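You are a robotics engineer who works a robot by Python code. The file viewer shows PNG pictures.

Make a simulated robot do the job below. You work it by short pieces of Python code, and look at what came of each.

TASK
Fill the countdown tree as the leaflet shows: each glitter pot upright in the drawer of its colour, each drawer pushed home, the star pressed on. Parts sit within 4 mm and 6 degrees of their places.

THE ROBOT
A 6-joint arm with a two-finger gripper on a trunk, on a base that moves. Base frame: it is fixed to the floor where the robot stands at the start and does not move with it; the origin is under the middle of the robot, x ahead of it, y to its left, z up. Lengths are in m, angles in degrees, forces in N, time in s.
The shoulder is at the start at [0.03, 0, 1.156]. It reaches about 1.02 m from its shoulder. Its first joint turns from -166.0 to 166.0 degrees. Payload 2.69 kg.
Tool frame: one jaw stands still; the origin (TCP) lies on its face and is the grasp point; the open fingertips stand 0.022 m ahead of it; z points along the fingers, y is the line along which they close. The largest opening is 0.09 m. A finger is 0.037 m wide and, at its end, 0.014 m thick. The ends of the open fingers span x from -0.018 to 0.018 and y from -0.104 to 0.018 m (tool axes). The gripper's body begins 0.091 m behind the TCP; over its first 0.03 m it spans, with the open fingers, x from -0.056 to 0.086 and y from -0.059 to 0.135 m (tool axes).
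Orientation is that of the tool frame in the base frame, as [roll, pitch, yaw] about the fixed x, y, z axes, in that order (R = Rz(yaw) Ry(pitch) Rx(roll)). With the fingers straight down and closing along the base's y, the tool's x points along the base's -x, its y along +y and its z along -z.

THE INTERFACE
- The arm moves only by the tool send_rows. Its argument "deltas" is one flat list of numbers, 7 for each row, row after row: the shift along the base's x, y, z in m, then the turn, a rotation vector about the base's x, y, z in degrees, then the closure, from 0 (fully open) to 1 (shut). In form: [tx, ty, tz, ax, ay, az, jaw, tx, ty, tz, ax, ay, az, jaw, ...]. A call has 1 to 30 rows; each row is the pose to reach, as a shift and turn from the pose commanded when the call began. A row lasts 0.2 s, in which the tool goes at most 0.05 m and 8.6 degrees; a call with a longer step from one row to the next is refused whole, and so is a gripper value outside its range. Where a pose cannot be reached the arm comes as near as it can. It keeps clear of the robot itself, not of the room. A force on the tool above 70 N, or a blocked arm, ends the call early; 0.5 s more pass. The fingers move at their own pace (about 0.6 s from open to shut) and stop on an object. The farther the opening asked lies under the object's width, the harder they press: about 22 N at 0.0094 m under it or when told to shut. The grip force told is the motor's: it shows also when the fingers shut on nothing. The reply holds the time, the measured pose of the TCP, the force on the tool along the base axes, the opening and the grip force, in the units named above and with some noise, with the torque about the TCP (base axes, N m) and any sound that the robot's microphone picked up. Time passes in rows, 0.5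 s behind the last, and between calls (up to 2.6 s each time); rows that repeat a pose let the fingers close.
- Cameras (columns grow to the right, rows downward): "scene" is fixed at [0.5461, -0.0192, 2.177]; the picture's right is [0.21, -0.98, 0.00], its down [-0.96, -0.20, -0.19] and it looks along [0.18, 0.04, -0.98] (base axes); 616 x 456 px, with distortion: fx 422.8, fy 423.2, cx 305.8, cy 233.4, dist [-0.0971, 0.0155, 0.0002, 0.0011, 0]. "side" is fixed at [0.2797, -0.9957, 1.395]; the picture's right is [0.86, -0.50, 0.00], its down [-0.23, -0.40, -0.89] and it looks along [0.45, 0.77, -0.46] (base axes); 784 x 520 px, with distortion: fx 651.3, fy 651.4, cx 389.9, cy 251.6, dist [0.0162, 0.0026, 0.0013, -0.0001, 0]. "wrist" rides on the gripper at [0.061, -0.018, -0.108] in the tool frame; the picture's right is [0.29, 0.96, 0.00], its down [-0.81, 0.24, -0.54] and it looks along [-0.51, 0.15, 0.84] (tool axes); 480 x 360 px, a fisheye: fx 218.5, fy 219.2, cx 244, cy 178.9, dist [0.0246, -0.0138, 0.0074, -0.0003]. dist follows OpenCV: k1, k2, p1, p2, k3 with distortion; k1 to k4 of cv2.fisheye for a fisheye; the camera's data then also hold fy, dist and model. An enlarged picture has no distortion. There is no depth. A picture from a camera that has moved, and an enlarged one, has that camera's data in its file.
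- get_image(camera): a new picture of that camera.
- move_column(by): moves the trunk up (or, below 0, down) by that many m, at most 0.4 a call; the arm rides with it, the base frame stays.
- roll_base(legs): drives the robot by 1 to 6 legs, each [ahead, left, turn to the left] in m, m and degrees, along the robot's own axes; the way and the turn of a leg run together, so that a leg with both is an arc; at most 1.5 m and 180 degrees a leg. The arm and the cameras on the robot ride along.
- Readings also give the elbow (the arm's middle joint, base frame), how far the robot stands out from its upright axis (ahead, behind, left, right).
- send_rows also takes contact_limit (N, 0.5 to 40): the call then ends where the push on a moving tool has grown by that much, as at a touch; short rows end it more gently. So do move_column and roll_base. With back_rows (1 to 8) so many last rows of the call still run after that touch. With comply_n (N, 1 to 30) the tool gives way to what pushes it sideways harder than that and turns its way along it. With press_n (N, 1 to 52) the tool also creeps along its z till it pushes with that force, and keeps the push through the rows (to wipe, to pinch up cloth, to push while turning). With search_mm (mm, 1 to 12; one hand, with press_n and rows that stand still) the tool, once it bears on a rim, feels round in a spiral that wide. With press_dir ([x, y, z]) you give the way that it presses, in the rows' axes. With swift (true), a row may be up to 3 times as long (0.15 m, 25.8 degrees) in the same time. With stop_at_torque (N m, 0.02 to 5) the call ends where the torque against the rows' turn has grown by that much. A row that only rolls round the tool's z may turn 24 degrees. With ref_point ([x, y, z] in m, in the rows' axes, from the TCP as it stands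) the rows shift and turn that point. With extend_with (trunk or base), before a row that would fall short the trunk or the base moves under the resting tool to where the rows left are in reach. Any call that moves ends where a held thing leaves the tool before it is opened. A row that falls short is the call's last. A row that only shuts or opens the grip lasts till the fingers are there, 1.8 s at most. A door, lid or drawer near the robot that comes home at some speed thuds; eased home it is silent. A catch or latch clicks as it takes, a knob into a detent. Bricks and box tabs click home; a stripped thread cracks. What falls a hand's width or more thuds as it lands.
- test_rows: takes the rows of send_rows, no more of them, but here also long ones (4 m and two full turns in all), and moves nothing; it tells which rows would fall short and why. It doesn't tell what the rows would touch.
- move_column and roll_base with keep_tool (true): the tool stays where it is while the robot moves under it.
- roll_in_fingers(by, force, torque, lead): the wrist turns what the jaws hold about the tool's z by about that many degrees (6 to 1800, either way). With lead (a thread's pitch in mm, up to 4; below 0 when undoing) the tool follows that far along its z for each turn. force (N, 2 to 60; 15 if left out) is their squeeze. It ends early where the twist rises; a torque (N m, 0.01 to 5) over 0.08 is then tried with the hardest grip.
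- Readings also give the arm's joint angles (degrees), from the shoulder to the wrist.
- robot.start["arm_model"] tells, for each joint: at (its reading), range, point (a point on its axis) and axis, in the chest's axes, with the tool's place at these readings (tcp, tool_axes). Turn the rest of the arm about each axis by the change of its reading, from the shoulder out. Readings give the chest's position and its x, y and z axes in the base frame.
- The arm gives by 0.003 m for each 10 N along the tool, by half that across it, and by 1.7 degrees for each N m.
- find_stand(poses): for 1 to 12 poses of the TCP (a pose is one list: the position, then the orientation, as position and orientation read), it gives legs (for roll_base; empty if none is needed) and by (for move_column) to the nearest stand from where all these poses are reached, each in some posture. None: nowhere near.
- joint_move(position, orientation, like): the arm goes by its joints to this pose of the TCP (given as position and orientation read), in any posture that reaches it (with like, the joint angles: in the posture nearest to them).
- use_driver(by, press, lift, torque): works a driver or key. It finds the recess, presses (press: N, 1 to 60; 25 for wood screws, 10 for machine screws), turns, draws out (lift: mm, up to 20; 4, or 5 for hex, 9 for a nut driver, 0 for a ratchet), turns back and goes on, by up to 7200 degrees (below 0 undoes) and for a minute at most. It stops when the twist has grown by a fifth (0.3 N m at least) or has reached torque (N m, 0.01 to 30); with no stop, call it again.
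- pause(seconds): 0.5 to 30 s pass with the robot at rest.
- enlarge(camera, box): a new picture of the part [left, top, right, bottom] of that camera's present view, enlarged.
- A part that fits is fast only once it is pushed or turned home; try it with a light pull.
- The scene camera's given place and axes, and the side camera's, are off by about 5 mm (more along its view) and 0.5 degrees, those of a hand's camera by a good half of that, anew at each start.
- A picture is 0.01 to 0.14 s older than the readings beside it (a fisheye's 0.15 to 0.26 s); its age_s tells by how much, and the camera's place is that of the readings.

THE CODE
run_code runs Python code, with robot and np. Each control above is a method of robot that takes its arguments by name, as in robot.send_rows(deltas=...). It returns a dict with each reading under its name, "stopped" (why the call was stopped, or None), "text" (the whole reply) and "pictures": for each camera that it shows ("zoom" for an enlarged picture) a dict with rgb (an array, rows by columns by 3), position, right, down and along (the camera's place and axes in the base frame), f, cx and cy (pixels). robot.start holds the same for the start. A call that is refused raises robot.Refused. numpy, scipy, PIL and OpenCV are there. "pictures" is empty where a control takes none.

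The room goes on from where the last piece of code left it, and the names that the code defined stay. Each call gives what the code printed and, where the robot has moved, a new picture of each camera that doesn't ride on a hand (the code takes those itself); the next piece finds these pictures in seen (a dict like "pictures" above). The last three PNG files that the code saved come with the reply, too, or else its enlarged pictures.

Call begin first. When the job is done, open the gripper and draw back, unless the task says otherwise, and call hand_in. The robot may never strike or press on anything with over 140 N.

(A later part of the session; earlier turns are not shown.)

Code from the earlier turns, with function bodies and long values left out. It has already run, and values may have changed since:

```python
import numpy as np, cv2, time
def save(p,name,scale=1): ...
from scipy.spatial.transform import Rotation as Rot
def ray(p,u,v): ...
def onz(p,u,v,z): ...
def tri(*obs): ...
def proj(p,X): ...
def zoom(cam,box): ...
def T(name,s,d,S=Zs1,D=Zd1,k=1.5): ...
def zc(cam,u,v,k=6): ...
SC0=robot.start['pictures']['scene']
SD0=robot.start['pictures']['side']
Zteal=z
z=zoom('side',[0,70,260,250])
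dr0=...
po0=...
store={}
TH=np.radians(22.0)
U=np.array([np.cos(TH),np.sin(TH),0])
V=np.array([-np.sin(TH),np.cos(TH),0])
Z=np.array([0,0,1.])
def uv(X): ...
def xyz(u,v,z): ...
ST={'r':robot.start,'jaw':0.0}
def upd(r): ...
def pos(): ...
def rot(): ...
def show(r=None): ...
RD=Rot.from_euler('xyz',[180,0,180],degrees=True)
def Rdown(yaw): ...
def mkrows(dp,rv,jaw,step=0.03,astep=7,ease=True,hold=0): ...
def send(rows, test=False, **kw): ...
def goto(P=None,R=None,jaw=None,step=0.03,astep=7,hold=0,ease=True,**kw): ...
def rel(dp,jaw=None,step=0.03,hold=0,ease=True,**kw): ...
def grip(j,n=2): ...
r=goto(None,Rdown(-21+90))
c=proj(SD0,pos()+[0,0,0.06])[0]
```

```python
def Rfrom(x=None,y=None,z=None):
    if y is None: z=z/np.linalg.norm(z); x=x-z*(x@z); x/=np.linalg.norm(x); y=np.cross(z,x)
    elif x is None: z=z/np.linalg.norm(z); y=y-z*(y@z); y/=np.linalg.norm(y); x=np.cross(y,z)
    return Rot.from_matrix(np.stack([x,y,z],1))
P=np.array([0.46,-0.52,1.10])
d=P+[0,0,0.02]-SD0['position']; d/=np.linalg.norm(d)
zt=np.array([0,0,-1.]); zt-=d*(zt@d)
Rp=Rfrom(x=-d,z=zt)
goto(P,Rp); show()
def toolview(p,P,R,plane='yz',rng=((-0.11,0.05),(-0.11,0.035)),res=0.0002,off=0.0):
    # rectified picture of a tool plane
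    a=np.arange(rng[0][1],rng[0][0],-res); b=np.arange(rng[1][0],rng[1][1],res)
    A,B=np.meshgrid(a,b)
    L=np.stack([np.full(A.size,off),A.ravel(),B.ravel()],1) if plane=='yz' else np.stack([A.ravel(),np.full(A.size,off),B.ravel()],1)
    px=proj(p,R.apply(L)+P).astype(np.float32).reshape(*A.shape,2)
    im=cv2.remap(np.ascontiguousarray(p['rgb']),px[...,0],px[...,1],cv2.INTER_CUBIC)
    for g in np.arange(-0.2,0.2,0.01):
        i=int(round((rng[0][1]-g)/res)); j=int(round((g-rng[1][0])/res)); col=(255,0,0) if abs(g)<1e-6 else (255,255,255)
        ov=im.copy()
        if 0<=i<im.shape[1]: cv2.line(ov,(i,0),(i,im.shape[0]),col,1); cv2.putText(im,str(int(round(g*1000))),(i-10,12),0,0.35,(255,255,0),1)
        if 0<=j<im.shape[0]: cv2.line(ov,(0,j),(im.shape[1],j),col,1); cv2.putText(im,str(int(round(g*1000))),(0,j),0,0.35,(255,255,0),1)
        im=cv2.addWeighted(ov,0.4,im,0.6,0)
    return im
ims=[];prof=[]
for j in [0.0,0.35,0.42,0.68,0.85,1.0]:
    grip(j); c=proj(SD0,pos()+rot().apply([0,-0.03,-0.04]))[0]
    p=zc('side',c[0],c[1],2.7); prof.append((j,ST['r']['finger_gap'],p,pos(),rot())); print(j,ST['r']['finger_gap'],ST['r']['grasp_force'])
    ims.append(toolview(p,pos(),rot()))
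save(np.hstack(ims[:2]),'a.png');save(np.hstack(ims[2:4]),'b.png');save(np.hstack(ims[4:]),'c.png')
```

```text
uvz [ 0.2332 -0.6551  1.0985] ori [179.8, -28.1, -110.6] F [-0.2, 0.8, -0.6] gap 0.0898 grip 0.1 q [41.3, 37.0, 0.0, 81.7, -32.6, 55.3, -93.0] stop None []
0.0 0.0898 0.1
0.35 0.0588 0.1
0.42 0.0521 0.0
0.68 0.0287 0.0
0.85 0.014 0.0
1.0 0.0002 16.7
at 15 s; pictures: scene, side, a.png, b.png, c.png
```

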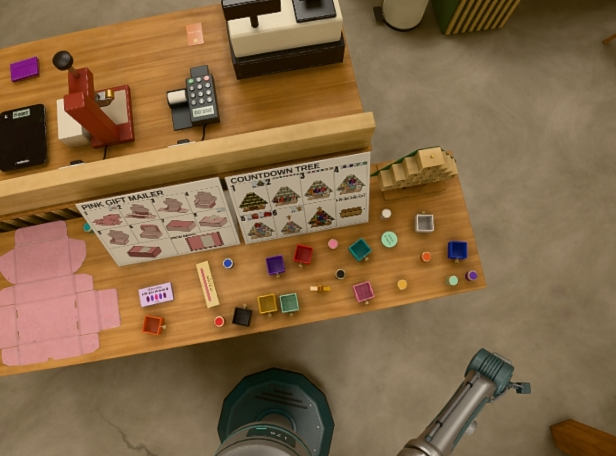

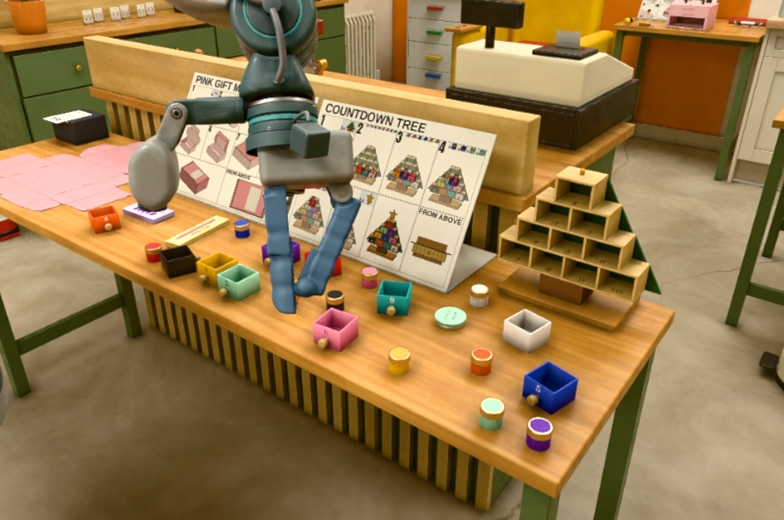

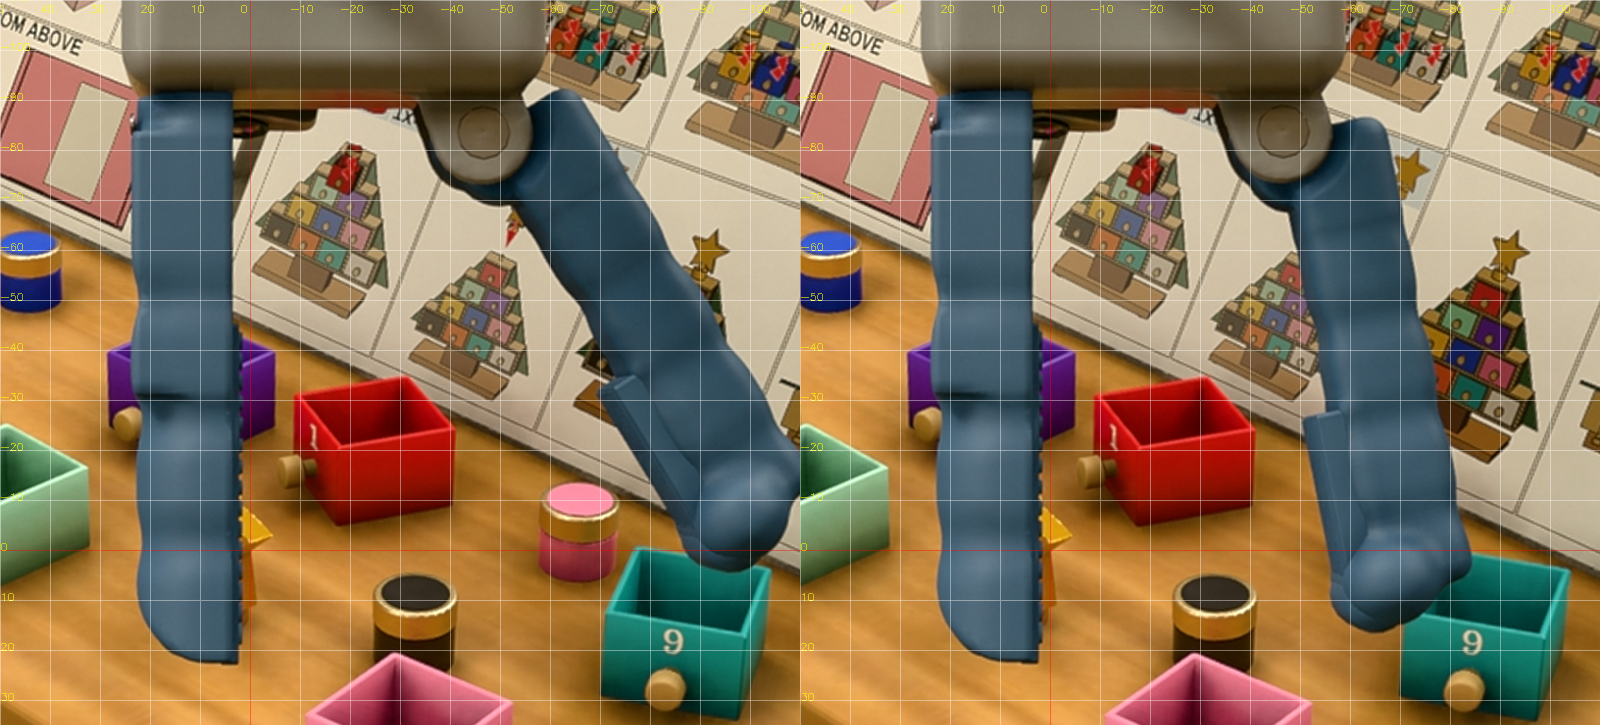

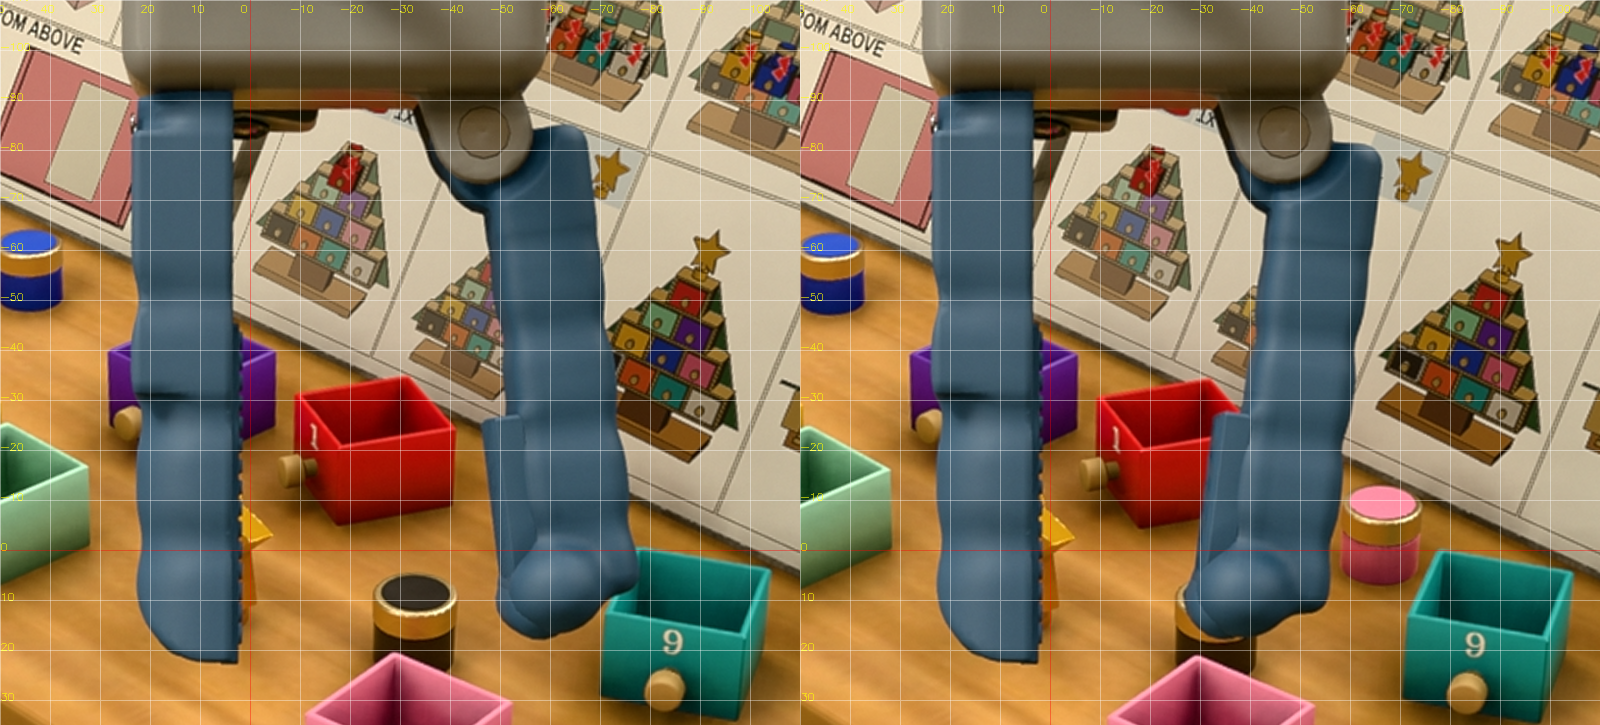

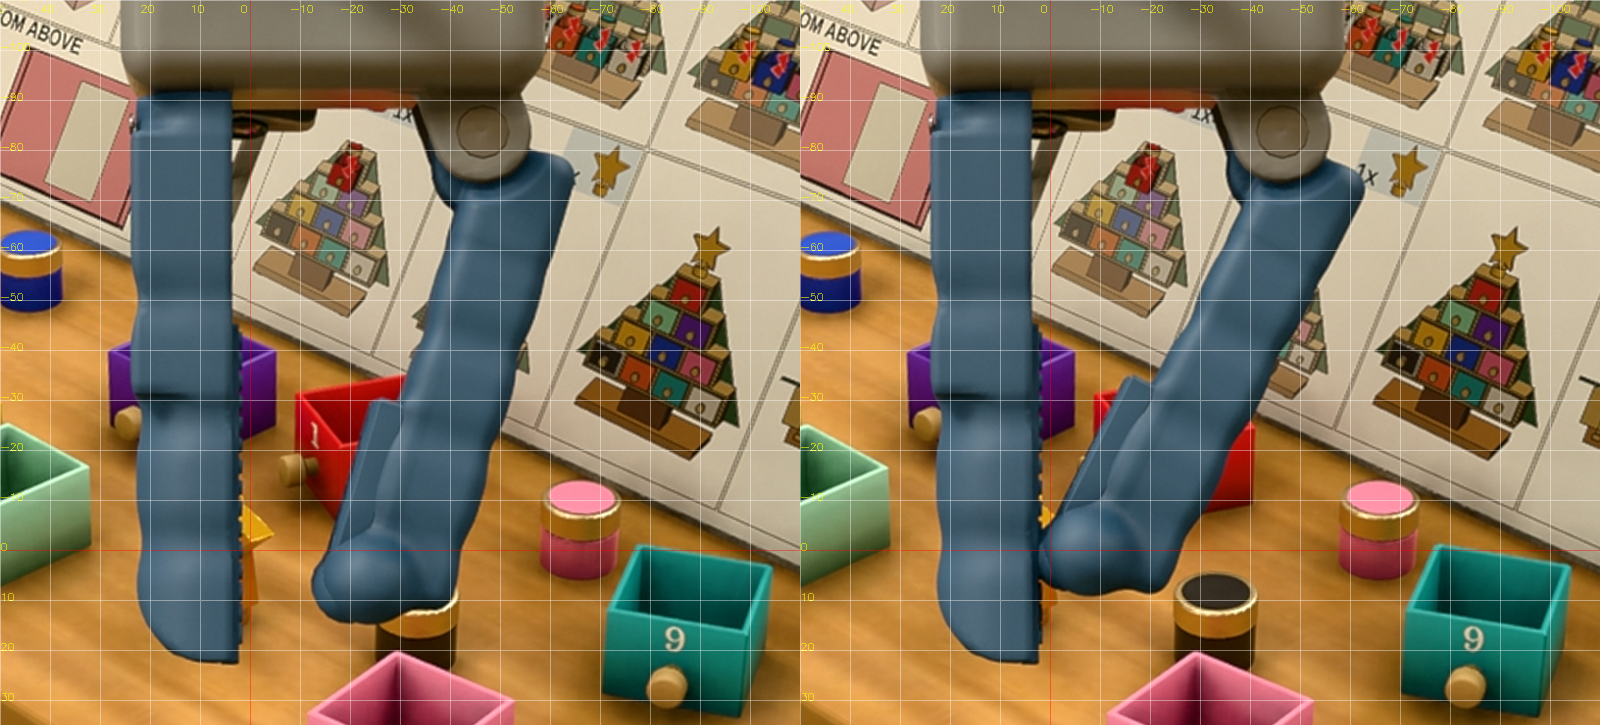

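```python
Rp2=Rfrom(y=d,z=zt)
grip(0.68)
goto(P,Rp2); show()
c=proj(SD0,pos()+rot().apply([0,0,-0.04]))[0]
p=zc('side',c[0],c[1],2.3); 
im1=toolview(p,pos(),rot(),'xz',((-0.05,0.09),(-0.13,0.035)),off=-0.03)
cal=[(p,pos(),rot())]
grip(0.0)
p=zc('side',c[0],c[1],2.3); 
im2=toolview(p,pos(),rot(),'xz',((-0.05,0.09),(-0.13,0.035)),off=0)
save(np.hstack([im1,im2]),'a.png')
grip(0.68)
w=robot.get_image(camera='wrist')['pictures']['wrist']; save(w,'b.png',2)
z=robot.enlarge(camera='wrist',box=[140,80,340,230]); print(z['text']); z=z['pictures']['zoom']; save(z,'c.png',2); print({k:v for k,v in z.items() if k!='rgb'},z['rgb'].shape)
```

```text
uvz [ 0.231  -0.6529  1.1014] ori [-151.5, -0.3, 159.3] F [-0.8, -0.1, 0.7] gap 0.0288 grip 0.1 q [41.4, 36.7, 0.0, 81.9, -32.9, 55.5, -3.1] stop None []
2.08 times; it has an f, cx and cy of its own
{'position': array([ 0.4126, -0.4643,  1.2054]), 'right': array([ 0.0268,  0.8929, -0.4494]), 'down': array([0.9224, 0.1513, 0.3554]), 'along': array([ 0.3853, -0.4241, -0.8196]), 'f': 455.1, 'cx': 251.0, 'cy': 300.7, 'age_s': 0.239} (480, 480, 3)
at 22 s; pictures: scene, side, a.png, b.png, c.png
```

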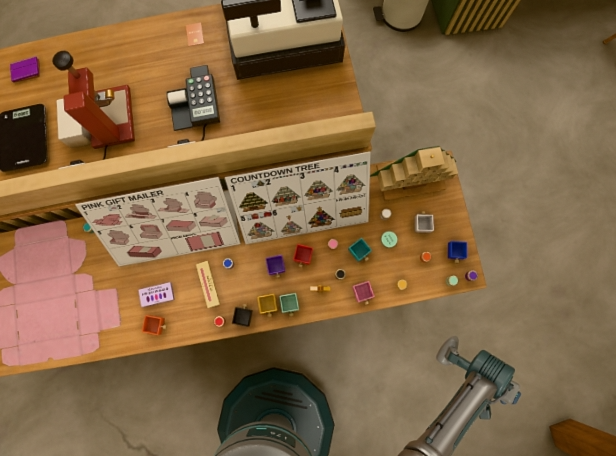

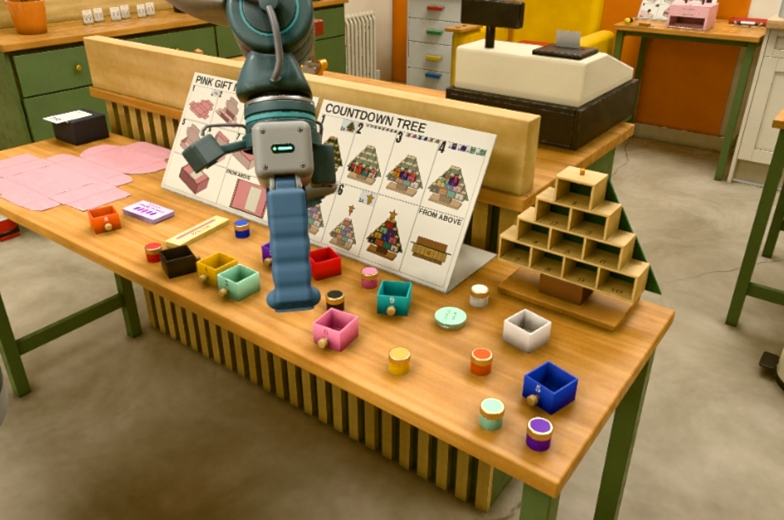

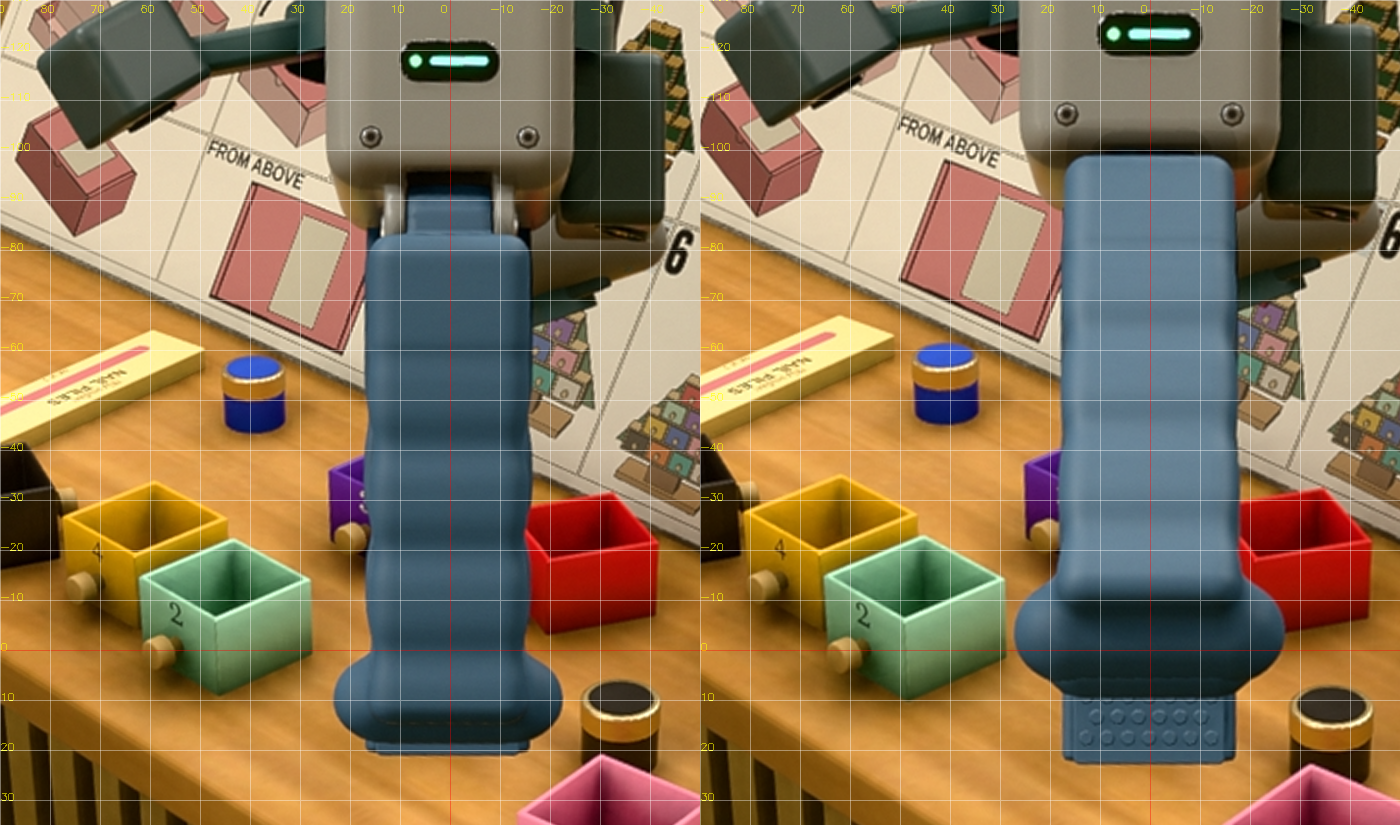

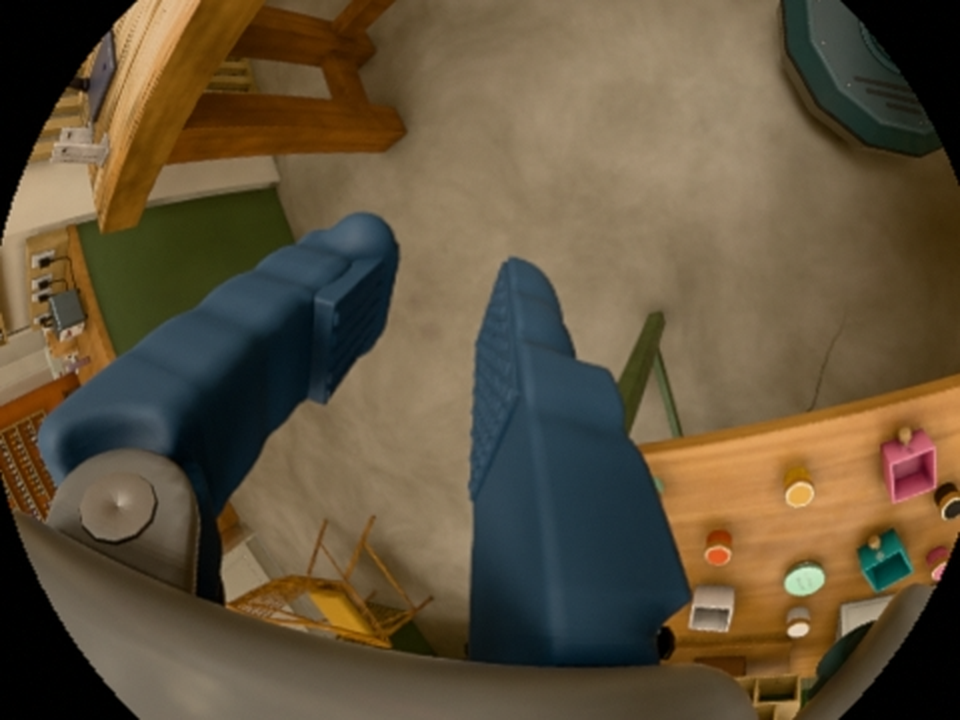

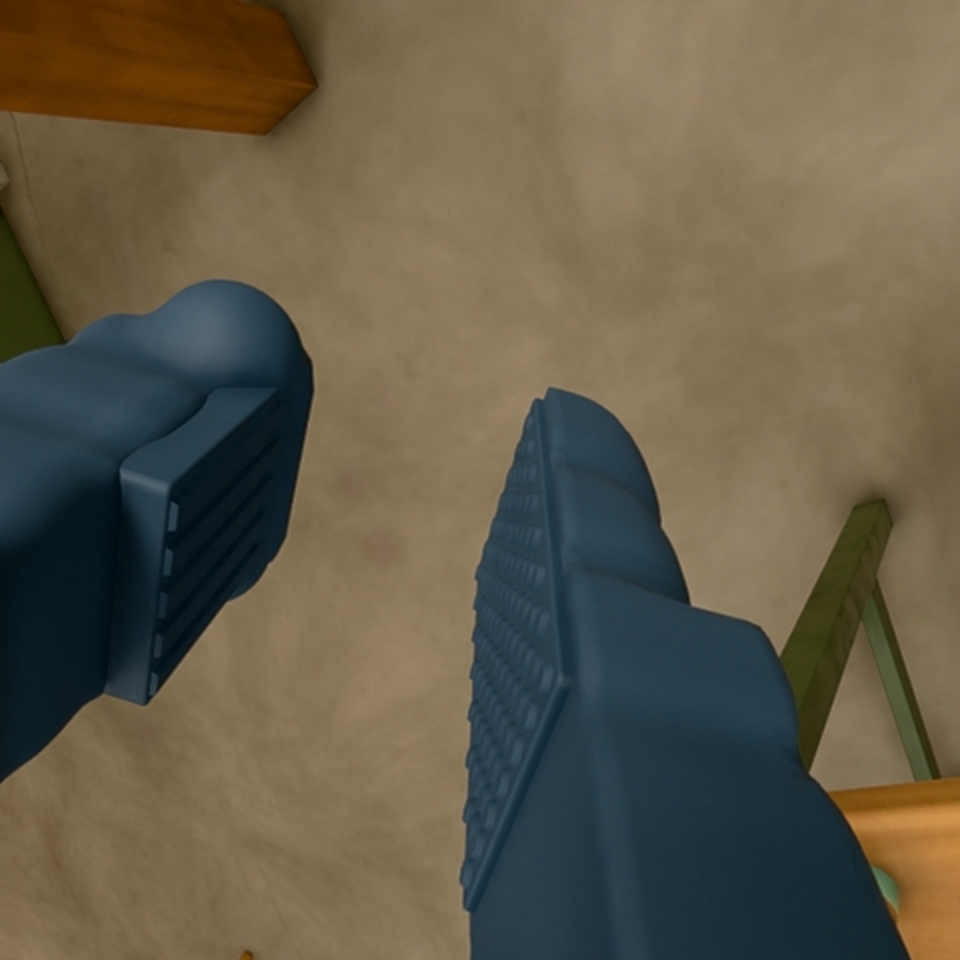

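```python
from scipy.optimize import least_squares
AM=robot.start['arm_model']; q0=np.array(AM['at']); AP=np.array(AM['point']); AX=np.array(AM['axis']); RNG=np.array(AM['range'])
IDX=[0,1,3,4,5,6]
T0p=np.array(AM['tcp']); T0R=Rot.from_matrix(np.array(AM['tool_axes']).T)
def fk(q,pts=False):
    R=np.eye(3);t=np.zeros(3);L=[]
    for i in IDX:
        L.append(R@AP[i]+t)
        Ri=Rot.from_rotvec(AX[i]/np.linalg.norm(AX[i])*(q[i]-q0[i]),degrees=True).as_matrix()
        t=t+R@(AP[i]-Ri@AP[i]); R=R@Ri
    return (R@T0p+t,Rot.from_matrix(R)*T0R,L) if pts else (R@T0p+t,Rot.from_matrix(R)*T0R)
def ik(P,R,chest,head,qi):
    Rc=Rot.from_euler('z',head,degrees=True); Pl=Rc.inv().apply(np.array(P)-chest); Rl=Rc.inv()*R
    def f(x):
        q=np.zeros(7);q[IDX]=x;p,r=fk(q); return np.r_[p-Pl,0.3*(r*Rl.inv()).as_rotvec()]
    s=least_squares(f,np.array(qi,float)[IDX],x_scale=50); q=np.zeros(7);q[IDX]=s.x
    return q,np.linalg.norm(s.fun)
r=ST['r']; p,R_=fk(r['joint angles']); print(p+r['chest position'],r['position'],R_.as_euler('xyz',degrees=True),r['orientation'])
def Rtilt(yaw,t): return Rot.from_euler('z',yaw,degrees=True)*Rot.from_euler('y',-t,degrees=True)*RD
print(Rtilt(0,45).as_matrix())
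for bu,bv,bz in [(0.10,-0.28,1.156),(0.12,-0.35,1.156),(0.12,-0.35,1.0),(0.15,-0.3,1.05)]:
    ch=xyz(bu,bv,bz); print('base',bu,bv,bz)
    for n,P_,R_ in [('stage v',xyz(.58,-.6,.81),Rtilt(22,0)),('stage t',xyz(.55,-.6,.81),Rtilt(22,42)),('c7',xyz(.85,-.54,.86),Rtilt(22,42)),('c10',xyz(.85,-.73,.86),Rtilt(22,42)),('c1',xyz(.85,-.63,1.0),Rtilt(22,42)),('star',xyz(.88,-.66,1.08),Rtilt(22,0)),('star t',xyz(.88,-.66,1.08),Rtilt(22,42)),('whiteP',xyz(.78,-.55,.81),Rtilt(22,0)),('blueD',xyz(.62,-.75,.81),Rtilt(22,0)),('orangeD',xyz(.55,.27,.81),Rtilt(22,0)),('mintD',xyz(.55,-.17,.81),Rtilt(22,0))]:
        q,e=ik(P_,R_,ch,0,[20,30,0,90,20,50,-20]); print('  ',n,np.round(q),round(e,4))
```

```text
[ 0.4562 -0.5173  1.1056] [0.4585, -0.5183, 1.1011] [-151.8873    0.1076  159.3599] [-151.9, -0.2, 159.4]
[[-0.7071 -0.      0.7071]
 [ 0.      1.      0.    ]
 [-0.7071  0.     -0.7071]]
base 0.1 -0.28 1.156
   stage v [ 12.  54.   0. 100.   0.  26. -34.] 0.0
   stage t [ 28.  55.   0. 123. -52. -41.   3.] 0.0
   c7 [  2.  61.   0.  85. -74. -16.  55.] 0.0
   c10 [ 16.  73.   0.  56.  59.  29. -85.] 0.0
   c1 [  9.  52.   0.  77.  57.  24. -78.] 0.0
   star [  4.  73.   0.  12.   0.  88. -26.] 0.0564
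   star t [ 10.  52.   0.  62.  39.  34. -58.] 0.0
   whiteP [ -0.  70.   0.  61.   0.  49. -22.] 0.0
   blueD [ 21.  66.   0.  70.  -0.  44. -43.] 0.0
   orangeD [-75.  69.   0.  62.   0.  49.  53.] 0.0
   mintD [-38.  47.   0. 121.   1.  12.  15.] 0.0
base 0.12 -0.35 1.156
   stage v [  7.  50.   0. 111.   0.  19. -29.] 0.0
   stage t [ 22.  54.   0. 133. -40. -47.  -7.] 0.0
   c7 [ -4.  57.   0.  95. -46. -17.  31.] 0.0
   c10 [  12.   65.    0.   74.   80.   22. -106.] 0.0
   c1 [  4.  45.   0.  90.  71.  18. -91.] 0.0
   star [  0.  73.   0.  12.   0.  93. -22.] 0.0202
   star t [  6.  44.   0.  78.  44.  26. -62.] 0.0
   whiteP [ -5.  64.   0.  74.   0.  42. -17.] 0.0
   blueD [ 17.  59.   0.  86.   0.  35. -39.] 0.0
   orangeD [-79.  78.   0.  42.   0.  60.  57.] 0.0
   mintD [-47.  47.   0. 120.   1.  13.  25.] 0.0
base 0.12 -0.35 1.0
   stage v [  7.  31.   0. 113.   0.  36. -29.] 0.0
   stage t [ 22.  27.   0. 140. -57. -34.  16.] 0.0
   c7 [ -4.  40.   0.  97.  80.  12. -94.] 0.0
   c10 [ 12.  50.   0.  77.  55.  27. -79.] 0.0
   c1 [  4.  34.   0.  84.  38.  29. -55.] 0.0
   star [  0.  62.   0.  12.   0. 100. -22.] 0.0564
   star t [  6.  37.   0.  66.  28.  42. -42.] 0.0
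   whiteP [ -5.  50.   0.  76.   0.  54. -17.] 0.0
   blueD [ 17.  44.   0.  88.   0.  48. -39.] 0.0
   orangeD [-79.  64.   0.  46.   0.  70.  57.] 0.0
   mintD [-47.  27.   0. 122.   0.  32.  25.] 0.0
base 0.15 -0.3 1.05
   stage v [ 14.  37.   0. 113.   0.  30. -36.] 0.0
   stage t [  31.   37.    0.  136.  119.   38. -170.] 0.0
   c7 [  2.  44.   0. 100. -79. -16.  61.] 0.0
   c10 [ 17.  55.   0.  76.  62.  29. -90.] 0.0
   c1 [ 10.  37.   0.  87.  50.  28. -71.] 0.0
   star [  4.  65.   0.  12.   0.  99. -26.] 0.0373
   star t [ 11.  38.   0.  71.  35.  39. -54.] 0.0
   whiteP [ -0.  52.   0.  80.   0.  48. -22.] 0.0
   blueD [ 23.  49.   0.  86.  -0.  45. -45.] 0.0
   orangeD [-79.  57.   0.  68.   0.  54.  57.] 0.0
   mintD [-42.  29.   0. 130.   0.  20.  20.] 0.0
at 22 s; pictures: none, as the robot has not moved
```

```python
goto([0.45,-0.2,1.15],Rdown(0),jaw=0.0); show()
def base(): return np.array(ST['r']['robot x, y, heading'])
def drive(u,v,head=None):
    b=base(); T=xyz(u,v,0); d=Rot.from_euler('z',-b[2],degrees=True).apply([T[0]-b[0],T[1]-b[1],0])
    r=upd(robot.roll_base(legs=[[float(d[0]),float(d[1]),0.0 if head is None else float(head-b[2])]])); b=base(); print('base',uv([b[0],b[1],0]),b[2],r['stopped']); return r
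drive(0.12,-0.27); show()
r=upd(robot.move_column(by=-0.08)); print(r['text'])
```

```text
uvz [ 0.3416 -0.3549  1.1486] ori [-179.6, 0.0, 179.6] F [0.6, -0.2, -0.7] gap 0.0899 grip 0.1 q [25.5, 11.5, 0.0, 109.2, -0.4, 59.1, -24.9] stop None []
base [ 0.125  -0.2771  0.    ] 0.1 None
uvz [ 0.4651 -0.6307  1.1497] ori [-179.8, -0.1, 179.6] F [-0.2, -1.0, 0.5] gap 0.0899 grip 0.1 q [25.5, 11.6, 0.0, 109.0, -0.3, 59.2, -25.0] stop None []
clock: 29.2
position: [0.6679, -0.4105, 1.0718]
orientation: [-179.8, 0.0, 179.6]
force: [0.6, 0.5, 0.3]
moment: [0.01, 0.01, -0.03]
finger_gap: 0.0899
grasp_force: 0.0
joint angles: [25.5, 11.6, 0.0, 108.8, -0.3, 59.3, -25.0]
elbow: [0.3536, -0.2591, 1.4664]
trunk travel left (down, up): [-0.145, 0.395]
robot x, y, heading: [0.2195, -0.2099, 0.1]
stands out: [0.52, 0.27, 0.27, 0.309]
chest position: [0.2192, -0.2087, 1.0766]
chest axes: [[1.0, 0.0002, -0.0021], [-0.0002, 1.0, 0.0008], [0.0021, -0.0008, 1.0]]
at 29 s; pictures: scene, side
```

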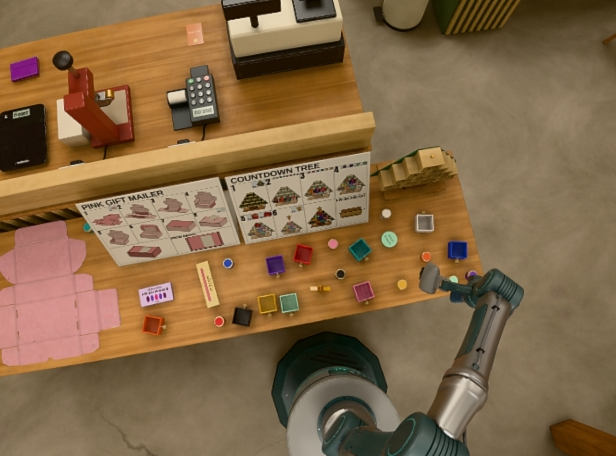

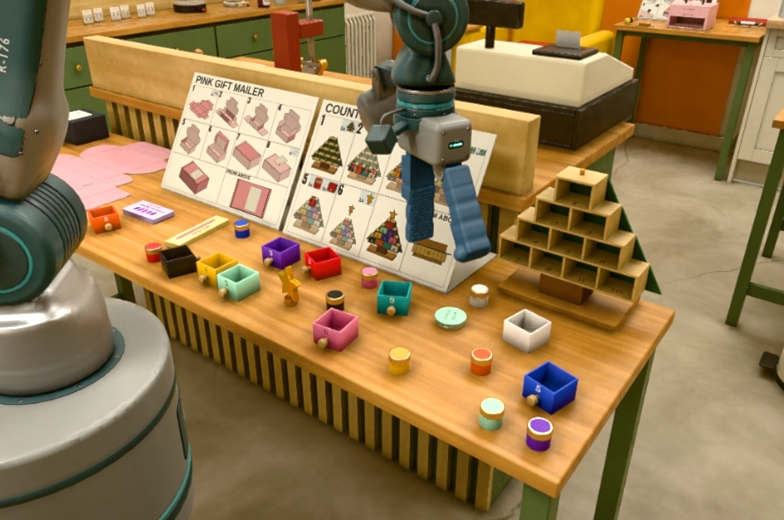

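```python
def planeview(p,O,A,B,ra,rb,res):
    a=np.arange(ra[0],ra[1],res); b=np.arange(rb[0],rb[1],res); AA,BB=np.meshgrid(a,b)
    L=O+AA.reshape(-1,1)*A+BB.reshape(-1,1)*B
    px=proj(p,L).astype(np.float32).reshape(*AA.shape,2)
    return cv2.remap(np.ascontiguousarray(p['rgb']),px[...,0],px[...,1],cv2.INTER_CUBIC)
def topview(p,C,h=0.03,res=0.0002): return planeview(p,np.asarray(C),-V,-U,(-h,h),(-h,h),res)
def fitcircle(P):
    keep=np.ones(len(P),bool)
    for it in range(6):
        Q=P[keep]; s=np.linalg.lstsq(np.c_[2*Q,np.ones(len(Q))],(Q**2).sum(1),rcond=None)[0]; c=s[:2]; r=np.sqrt(s[2]+c@c)
        e=np.abs(np.linalg.norm(P-c,axis=1)-r); keep=e<max(0.8,np.percentile(e,70))
    return c,r,np.percentile(e,70)
from scipy.ndimage import map_coordinates, gaussian_filter
def lid(p,C,h=0.03,res=0.0002):
    im=topview(p,C,h,res); lab=cv2.cvtColor(cv2.GaussianBlur(im,(0,0),1.2),cv2.COLOR_RGB2LAB).astype(float)
    n=im.shape[0]; c=np.array([h/res,h/res])
    for it in range(3):
        ref=np.median(lab[int(c[1])-8:int(c[1])+8,int(c[0])-8:int(c[0])+8].reshape(-1,3),0)
        dd=np.linalg.norm((lab-ref)*[0.6,1,1],axis=2)
        pts=[]; rr=np.arange(5,0.026/res,0.5)
        for a in np.radians(np.arange(0,360,4)):
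            pr=map_coordinates(dd,[c[1]+rr*np.sin(a),c[0]+rr*np.cos(a)],order=1,mode='nearest')
            k=np.argmax(pr>14)
            if pr[k]<=14: continue
            g=np.gradient(pr); k2=k-2+np.argmax(g[max(k-2,0):k+8]) if k>2 else k
            k2=min(k2,len(rr)-1)
            pts.append(c+rr[k2]*np.array([np.cos(a),np.sin(a)]))
        if len(pts)<20: return None,0,9,im
        c,r,e=fitcircle(np.array(pts))
        if not(10<c[0]<n-10 and 10<c[1]<n-10): return None,0,9,im
    X=np.asarray(C)-V*(c[0]*res-h)-U*(c[1]*res-h)
    cv2.circle(im,(int(c[0]*16),int(c[1]*16)),int(r*16),(0,255,0),1,cv2.LINE_AA,4)
    return X,r*res,e*res,im
def mosaic(ims,n):
    ims=list(ims)+[np.zeros_like(ims[0])]*((-len(ims))%n)
    return np.vstack([np.hstack(ims[i:i+n]) for i in range(0,len(ims),n)])
ims=[];OBS=[]
POT={}
for c in po0:
    if c=='teal': continue
    ps,pd,X=store['p',c]; X=X.copy(); X[2]=0.803
    a,ra,ea,ia=lid(ps,X); b,rb,eb,ib=lid(pd,X); ims+=[ia,ib]
    if a is None or b is None: print(c,'fail'); continue
    Xt,e=tri((ps,*proj(ps,a)[0]),(pd,*proj(pd,b)[0])); POT[c]=Xt
    OBS+=[('scene',c,ps,proj(ps,a)[0],None),('side',c,pd,proj(pd,b)[0],None)]
    print(c,uv(Xt),np.round([ra,rb,ea,eb,e[0]],4))
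save(mosaic(ims,6),'a.png',0.8)
for i in range(4):
    w=robot.get_image(camera='wrist'); print(w['pictures']['wrist']['position'],w['pictures']['wrist']['along'],list(w.keys()))
for i in range(4):
    r=robot.pause(seconds=0.5); print(r['position'],r['orientation'],r['force'])
```

```text
red [0.5215 0.0581 0.8053] [0.0135 0.0136 0.0001 0.0003 0.0037]
blue [0.7027 0.0035 0.8053] [0.0134 0.0136 0.0001 0.0001 0.0036]
pink [ 0.7072 -0.3483  0.8048] [0.0135 0.0135 0.0002 0.0001 0.0027]
black [ 0.6047 -0.3541  0.8043] [0.0134 0.0136 0.     0.0001 0.0028]
white [ 0.7777 -0.5441  0.8046] [0.0135 0.0136 0.0001 0.0001 0.0024]
yellow [ 0.5372 -0.5461  0.8038] [0.0136 0.0135 0.0002 0.0001 0.0023]
orange [ 0.6122 -0.6457  0.8035] [0.0135 0.0136 0.0001 0.0001 0.002 ]
mint [ 0.5197 -0.7166  0.8032] [0.0133 0.0134 0.0002 0.0001 0.0019]
purple [ 0.524  -0.785   0.8025] [0.0134 0.0135 0.0001 0.     0.0016]
[ 0.6068 -0.4269  1.178 ] [ 0.5131  0.1462 -0.8458] ['stopped', 'text', 'taken', 'pictures']
[ 0.6068 -0.4269  1.178 ] [ 0.5131  0.1462 -0.8458] ['stopped', 'text', 'taken', 'pictures']
[ 0.6068 -0.4269  1.178 ] [ 0.5131  0.1462 -0.8458] ['stopped', 'text', 'taken', 'pictures']
[ 0.6068 -0.4269  1.178 ] [ 0.5131  0.1462 -0.8458] ['stopped', 'text', 'taken', 'pictures']
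[0.6676, -0.4096, 1.0695] [-179.8, -0.1, 179.6] [-0.3, -0.3, -0.4]
[0.6677, -0.4097, 1.0695] [-179.8, -0.1, 179.6] [0.1, -0.3, 0.0]
[0.6677, -0.4097, 1.0695] [-179.8, -0.1, 179.6] [-0.5, 0.2, 0.7]
[0.6677, -0.4097, 1.0694] [-179.8, -0.1, 179.6] [0.6, 0.3, 0.1]
at 31 s; pictures: scene, side, a.png
```

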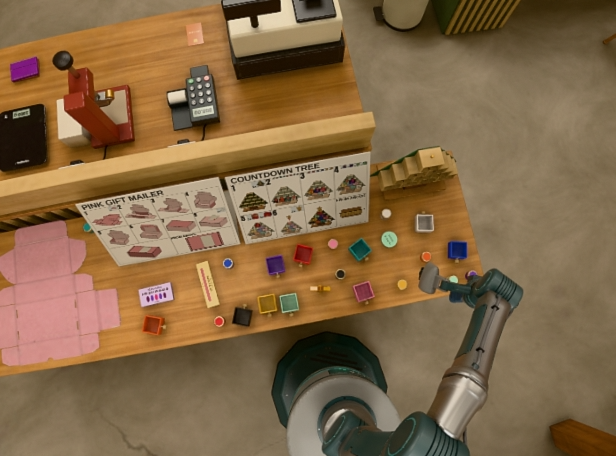

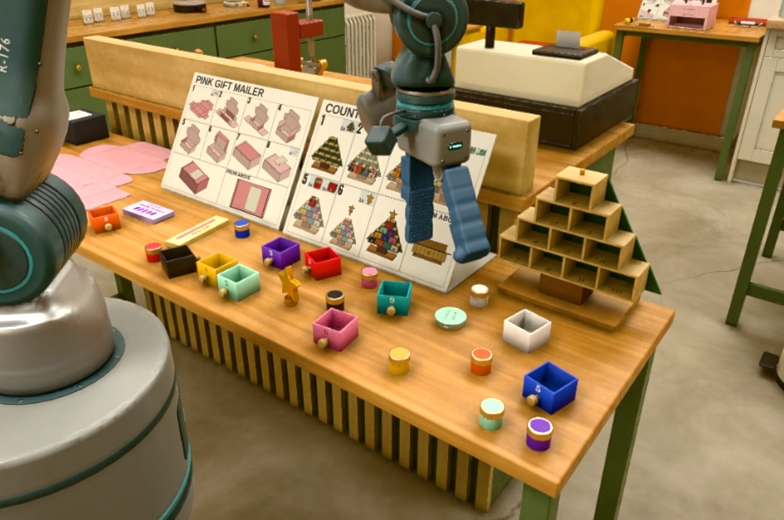

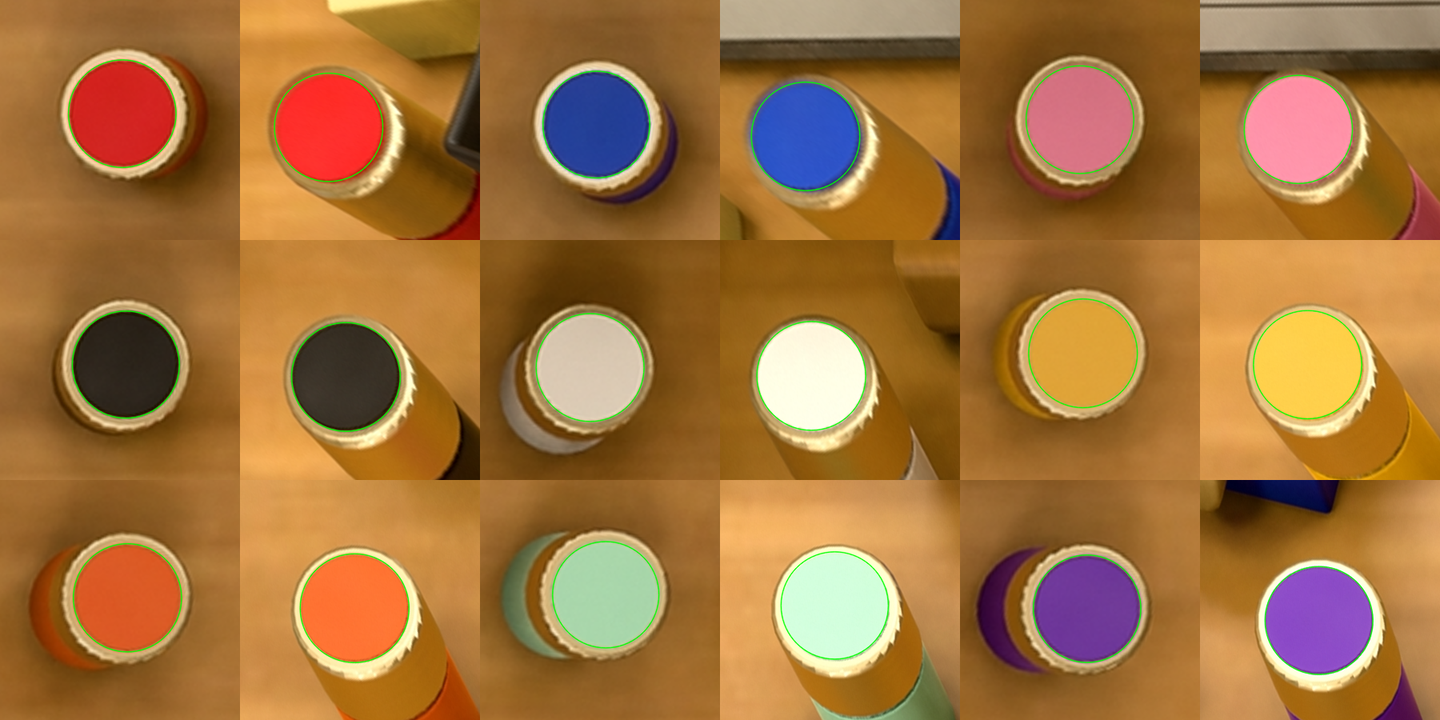

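```python
def settle(t=0.5): return upd(robot.pause(seconds=t))
def wimg():
    p=robot.get_image(camera='wrist')['pictures']['wrist']; p=dict(p); p['tool']=(pos(),rot()); return p
def wzoom(pw,X,size=0.06,kmax=6):
    c=proj(pw,X)[0]; dist=np.linalg.norm(X-pw['position']); half=max(218*size/dist/2,240/kmax*0.6)
    if not(10<c[0]<470 and 10<c[1]<350): return None
    b=[max(0,c[0]-half),max(0,c[1]-half),min(480,c[0]+half),min(360,c[1]+half)]
    try: z=dict(zoom('wrist',b))
    except robot.Refused as e: print('ref',e); return None
    z['tool']=pw['tool']; return z
WOBS=[]
def collect(names=None):
    settle(); pw=wimg(); ims=[]; got=[]
    for c,X in POT.items():
        if names and c not in names: continue
        dv=X-pw['position']; dist=np.linalg.norm(dv)
        if dist>0.55 or -dv[2]/dist<0.4 or (dv@pw['along'])/dist<0.6: continue
        z=wzoom(pw,X,0.08)
        if z is None: continue
        a,ra,ea,ia=lid(z,X)
        if a is None or abs(ra-0.0135)>0.0009 or ea>0.00035: continue
        WOBS.append(('wrist',c,z,proj(z,a)[0],pw['tool'])); got.append((c,np.round((uv(a)-uv(X))[:2]*1000,1).tolist(),round(ra*1000,2))); ims.append(ia)
    print(got); return pw,ims
t0=time.time(); allims=[]
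for (u,v,z,yaw,t) in [(0.58,-0.62,0.98,22,0),(0.60,-0.66,0.93,-40,0),(0.62,-0.60,0.95,90,0),(0.55,-0.52,0.92,22,-15),(0.60,-0.45,0.98,-60,-10)]:
    goto(xyz(u,v,z),Rtilt(yaw,t)); show(); pw,ims=collect(); allims+=ims
print(time.time()-t0)
save(mosaic(allims,8),'a.png',0.5); save(pw,'b.png',2)
```

```text
uvz [ 0.5808 -0.6206  0.9781] ori [179.9, 0.0, -158.0] F [-0.3, -0.2, 0.1] gap 0.0899 grip 0.0 q [15.9, 27.4, 0.0, 100.8, 0.0, 51.6, -37.9] stop None []
[('pink', [-7.5, 3.3], np.float64(13.78)), ('black', [-10.8, 2.5], np.float64(13.88)), ('yellow', [-12.4, -3.8], np.float64(13.96)), ('orange', [-9.4, -6.8], np.float64(13.96))]
uvz [ 0.5987 -0.6596  0.9281] ori [-179.9, -0.4, 139.9] F [0.5, -0.1, 0.0] gap 0.0899 grip 0.0 q [17.9, 35.9, 0.0, 94.5, 0.1, 49.8, 22.2] stop None []
[('white', [-2.2, 2.5], np.float64(13.84)), ('orange', [-8.6, -2.9], np.float64(14.09))]
uvz [ 0.6204 -0.6008  0.9514] ori [180.0, 0.5, -89.7] F [-0.2, -0.6, -0.3] gap 0.0899 grip 0.0 q [12.1, 31.9, 0.0, 97.8, 0.7, 50.3, -102.7] stop None []
[('pink', [-5.2, 4.0], np.float64(13.88)), ('white', [-2.3, -3.0], np.float64(13.84)), ('yellow', [-11.5, -4.0], np.float64(14.09)), ('orange', [-8.6, -7.6], np.float64(14.02))]
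uvz [ 0.5495 -0.5186  0.92  ] ori [-179.7, -15.3, -157.8] F [-0.1, -0.1, 2.2] gap 0.0899 grip 0.1 q [4.5, 29.9, 0.0, 109.1, -8.6, 54.7, -20.8] stop None []
[('black', [-7.5, 2.4], np.float64(14.05)), ('white', [0.9, -5.1], np.float64(13.94)), ('yellow', [-10.1, -6.4], np.float64(14.09)), ('orange', [-6.3, -10.8], np.float64(14.13))]
uvz [ 0.5999 -0.4503  0.9804] ori [-179.8, -10.0, 119.7] F [0.5, 0.5, 0.2] gap 0.0899 grip 0.1 q [2.3, 22.3, 0.0, 109.6, 10.4, 53.9, 51.5] stop None []
[('pink', [-5.6, 2.4], np.float64(13.99)), ('black', [-9.0, 1.9], np.float64(13.9)), ('yellow', [-11.2, -5.4], np.float64(13.95)), ('orange', [-8.2, -9.0], np.float64(14.05))]
63.15071105957031
at 52 s; pictures: scene, side, a.png, b.png
```

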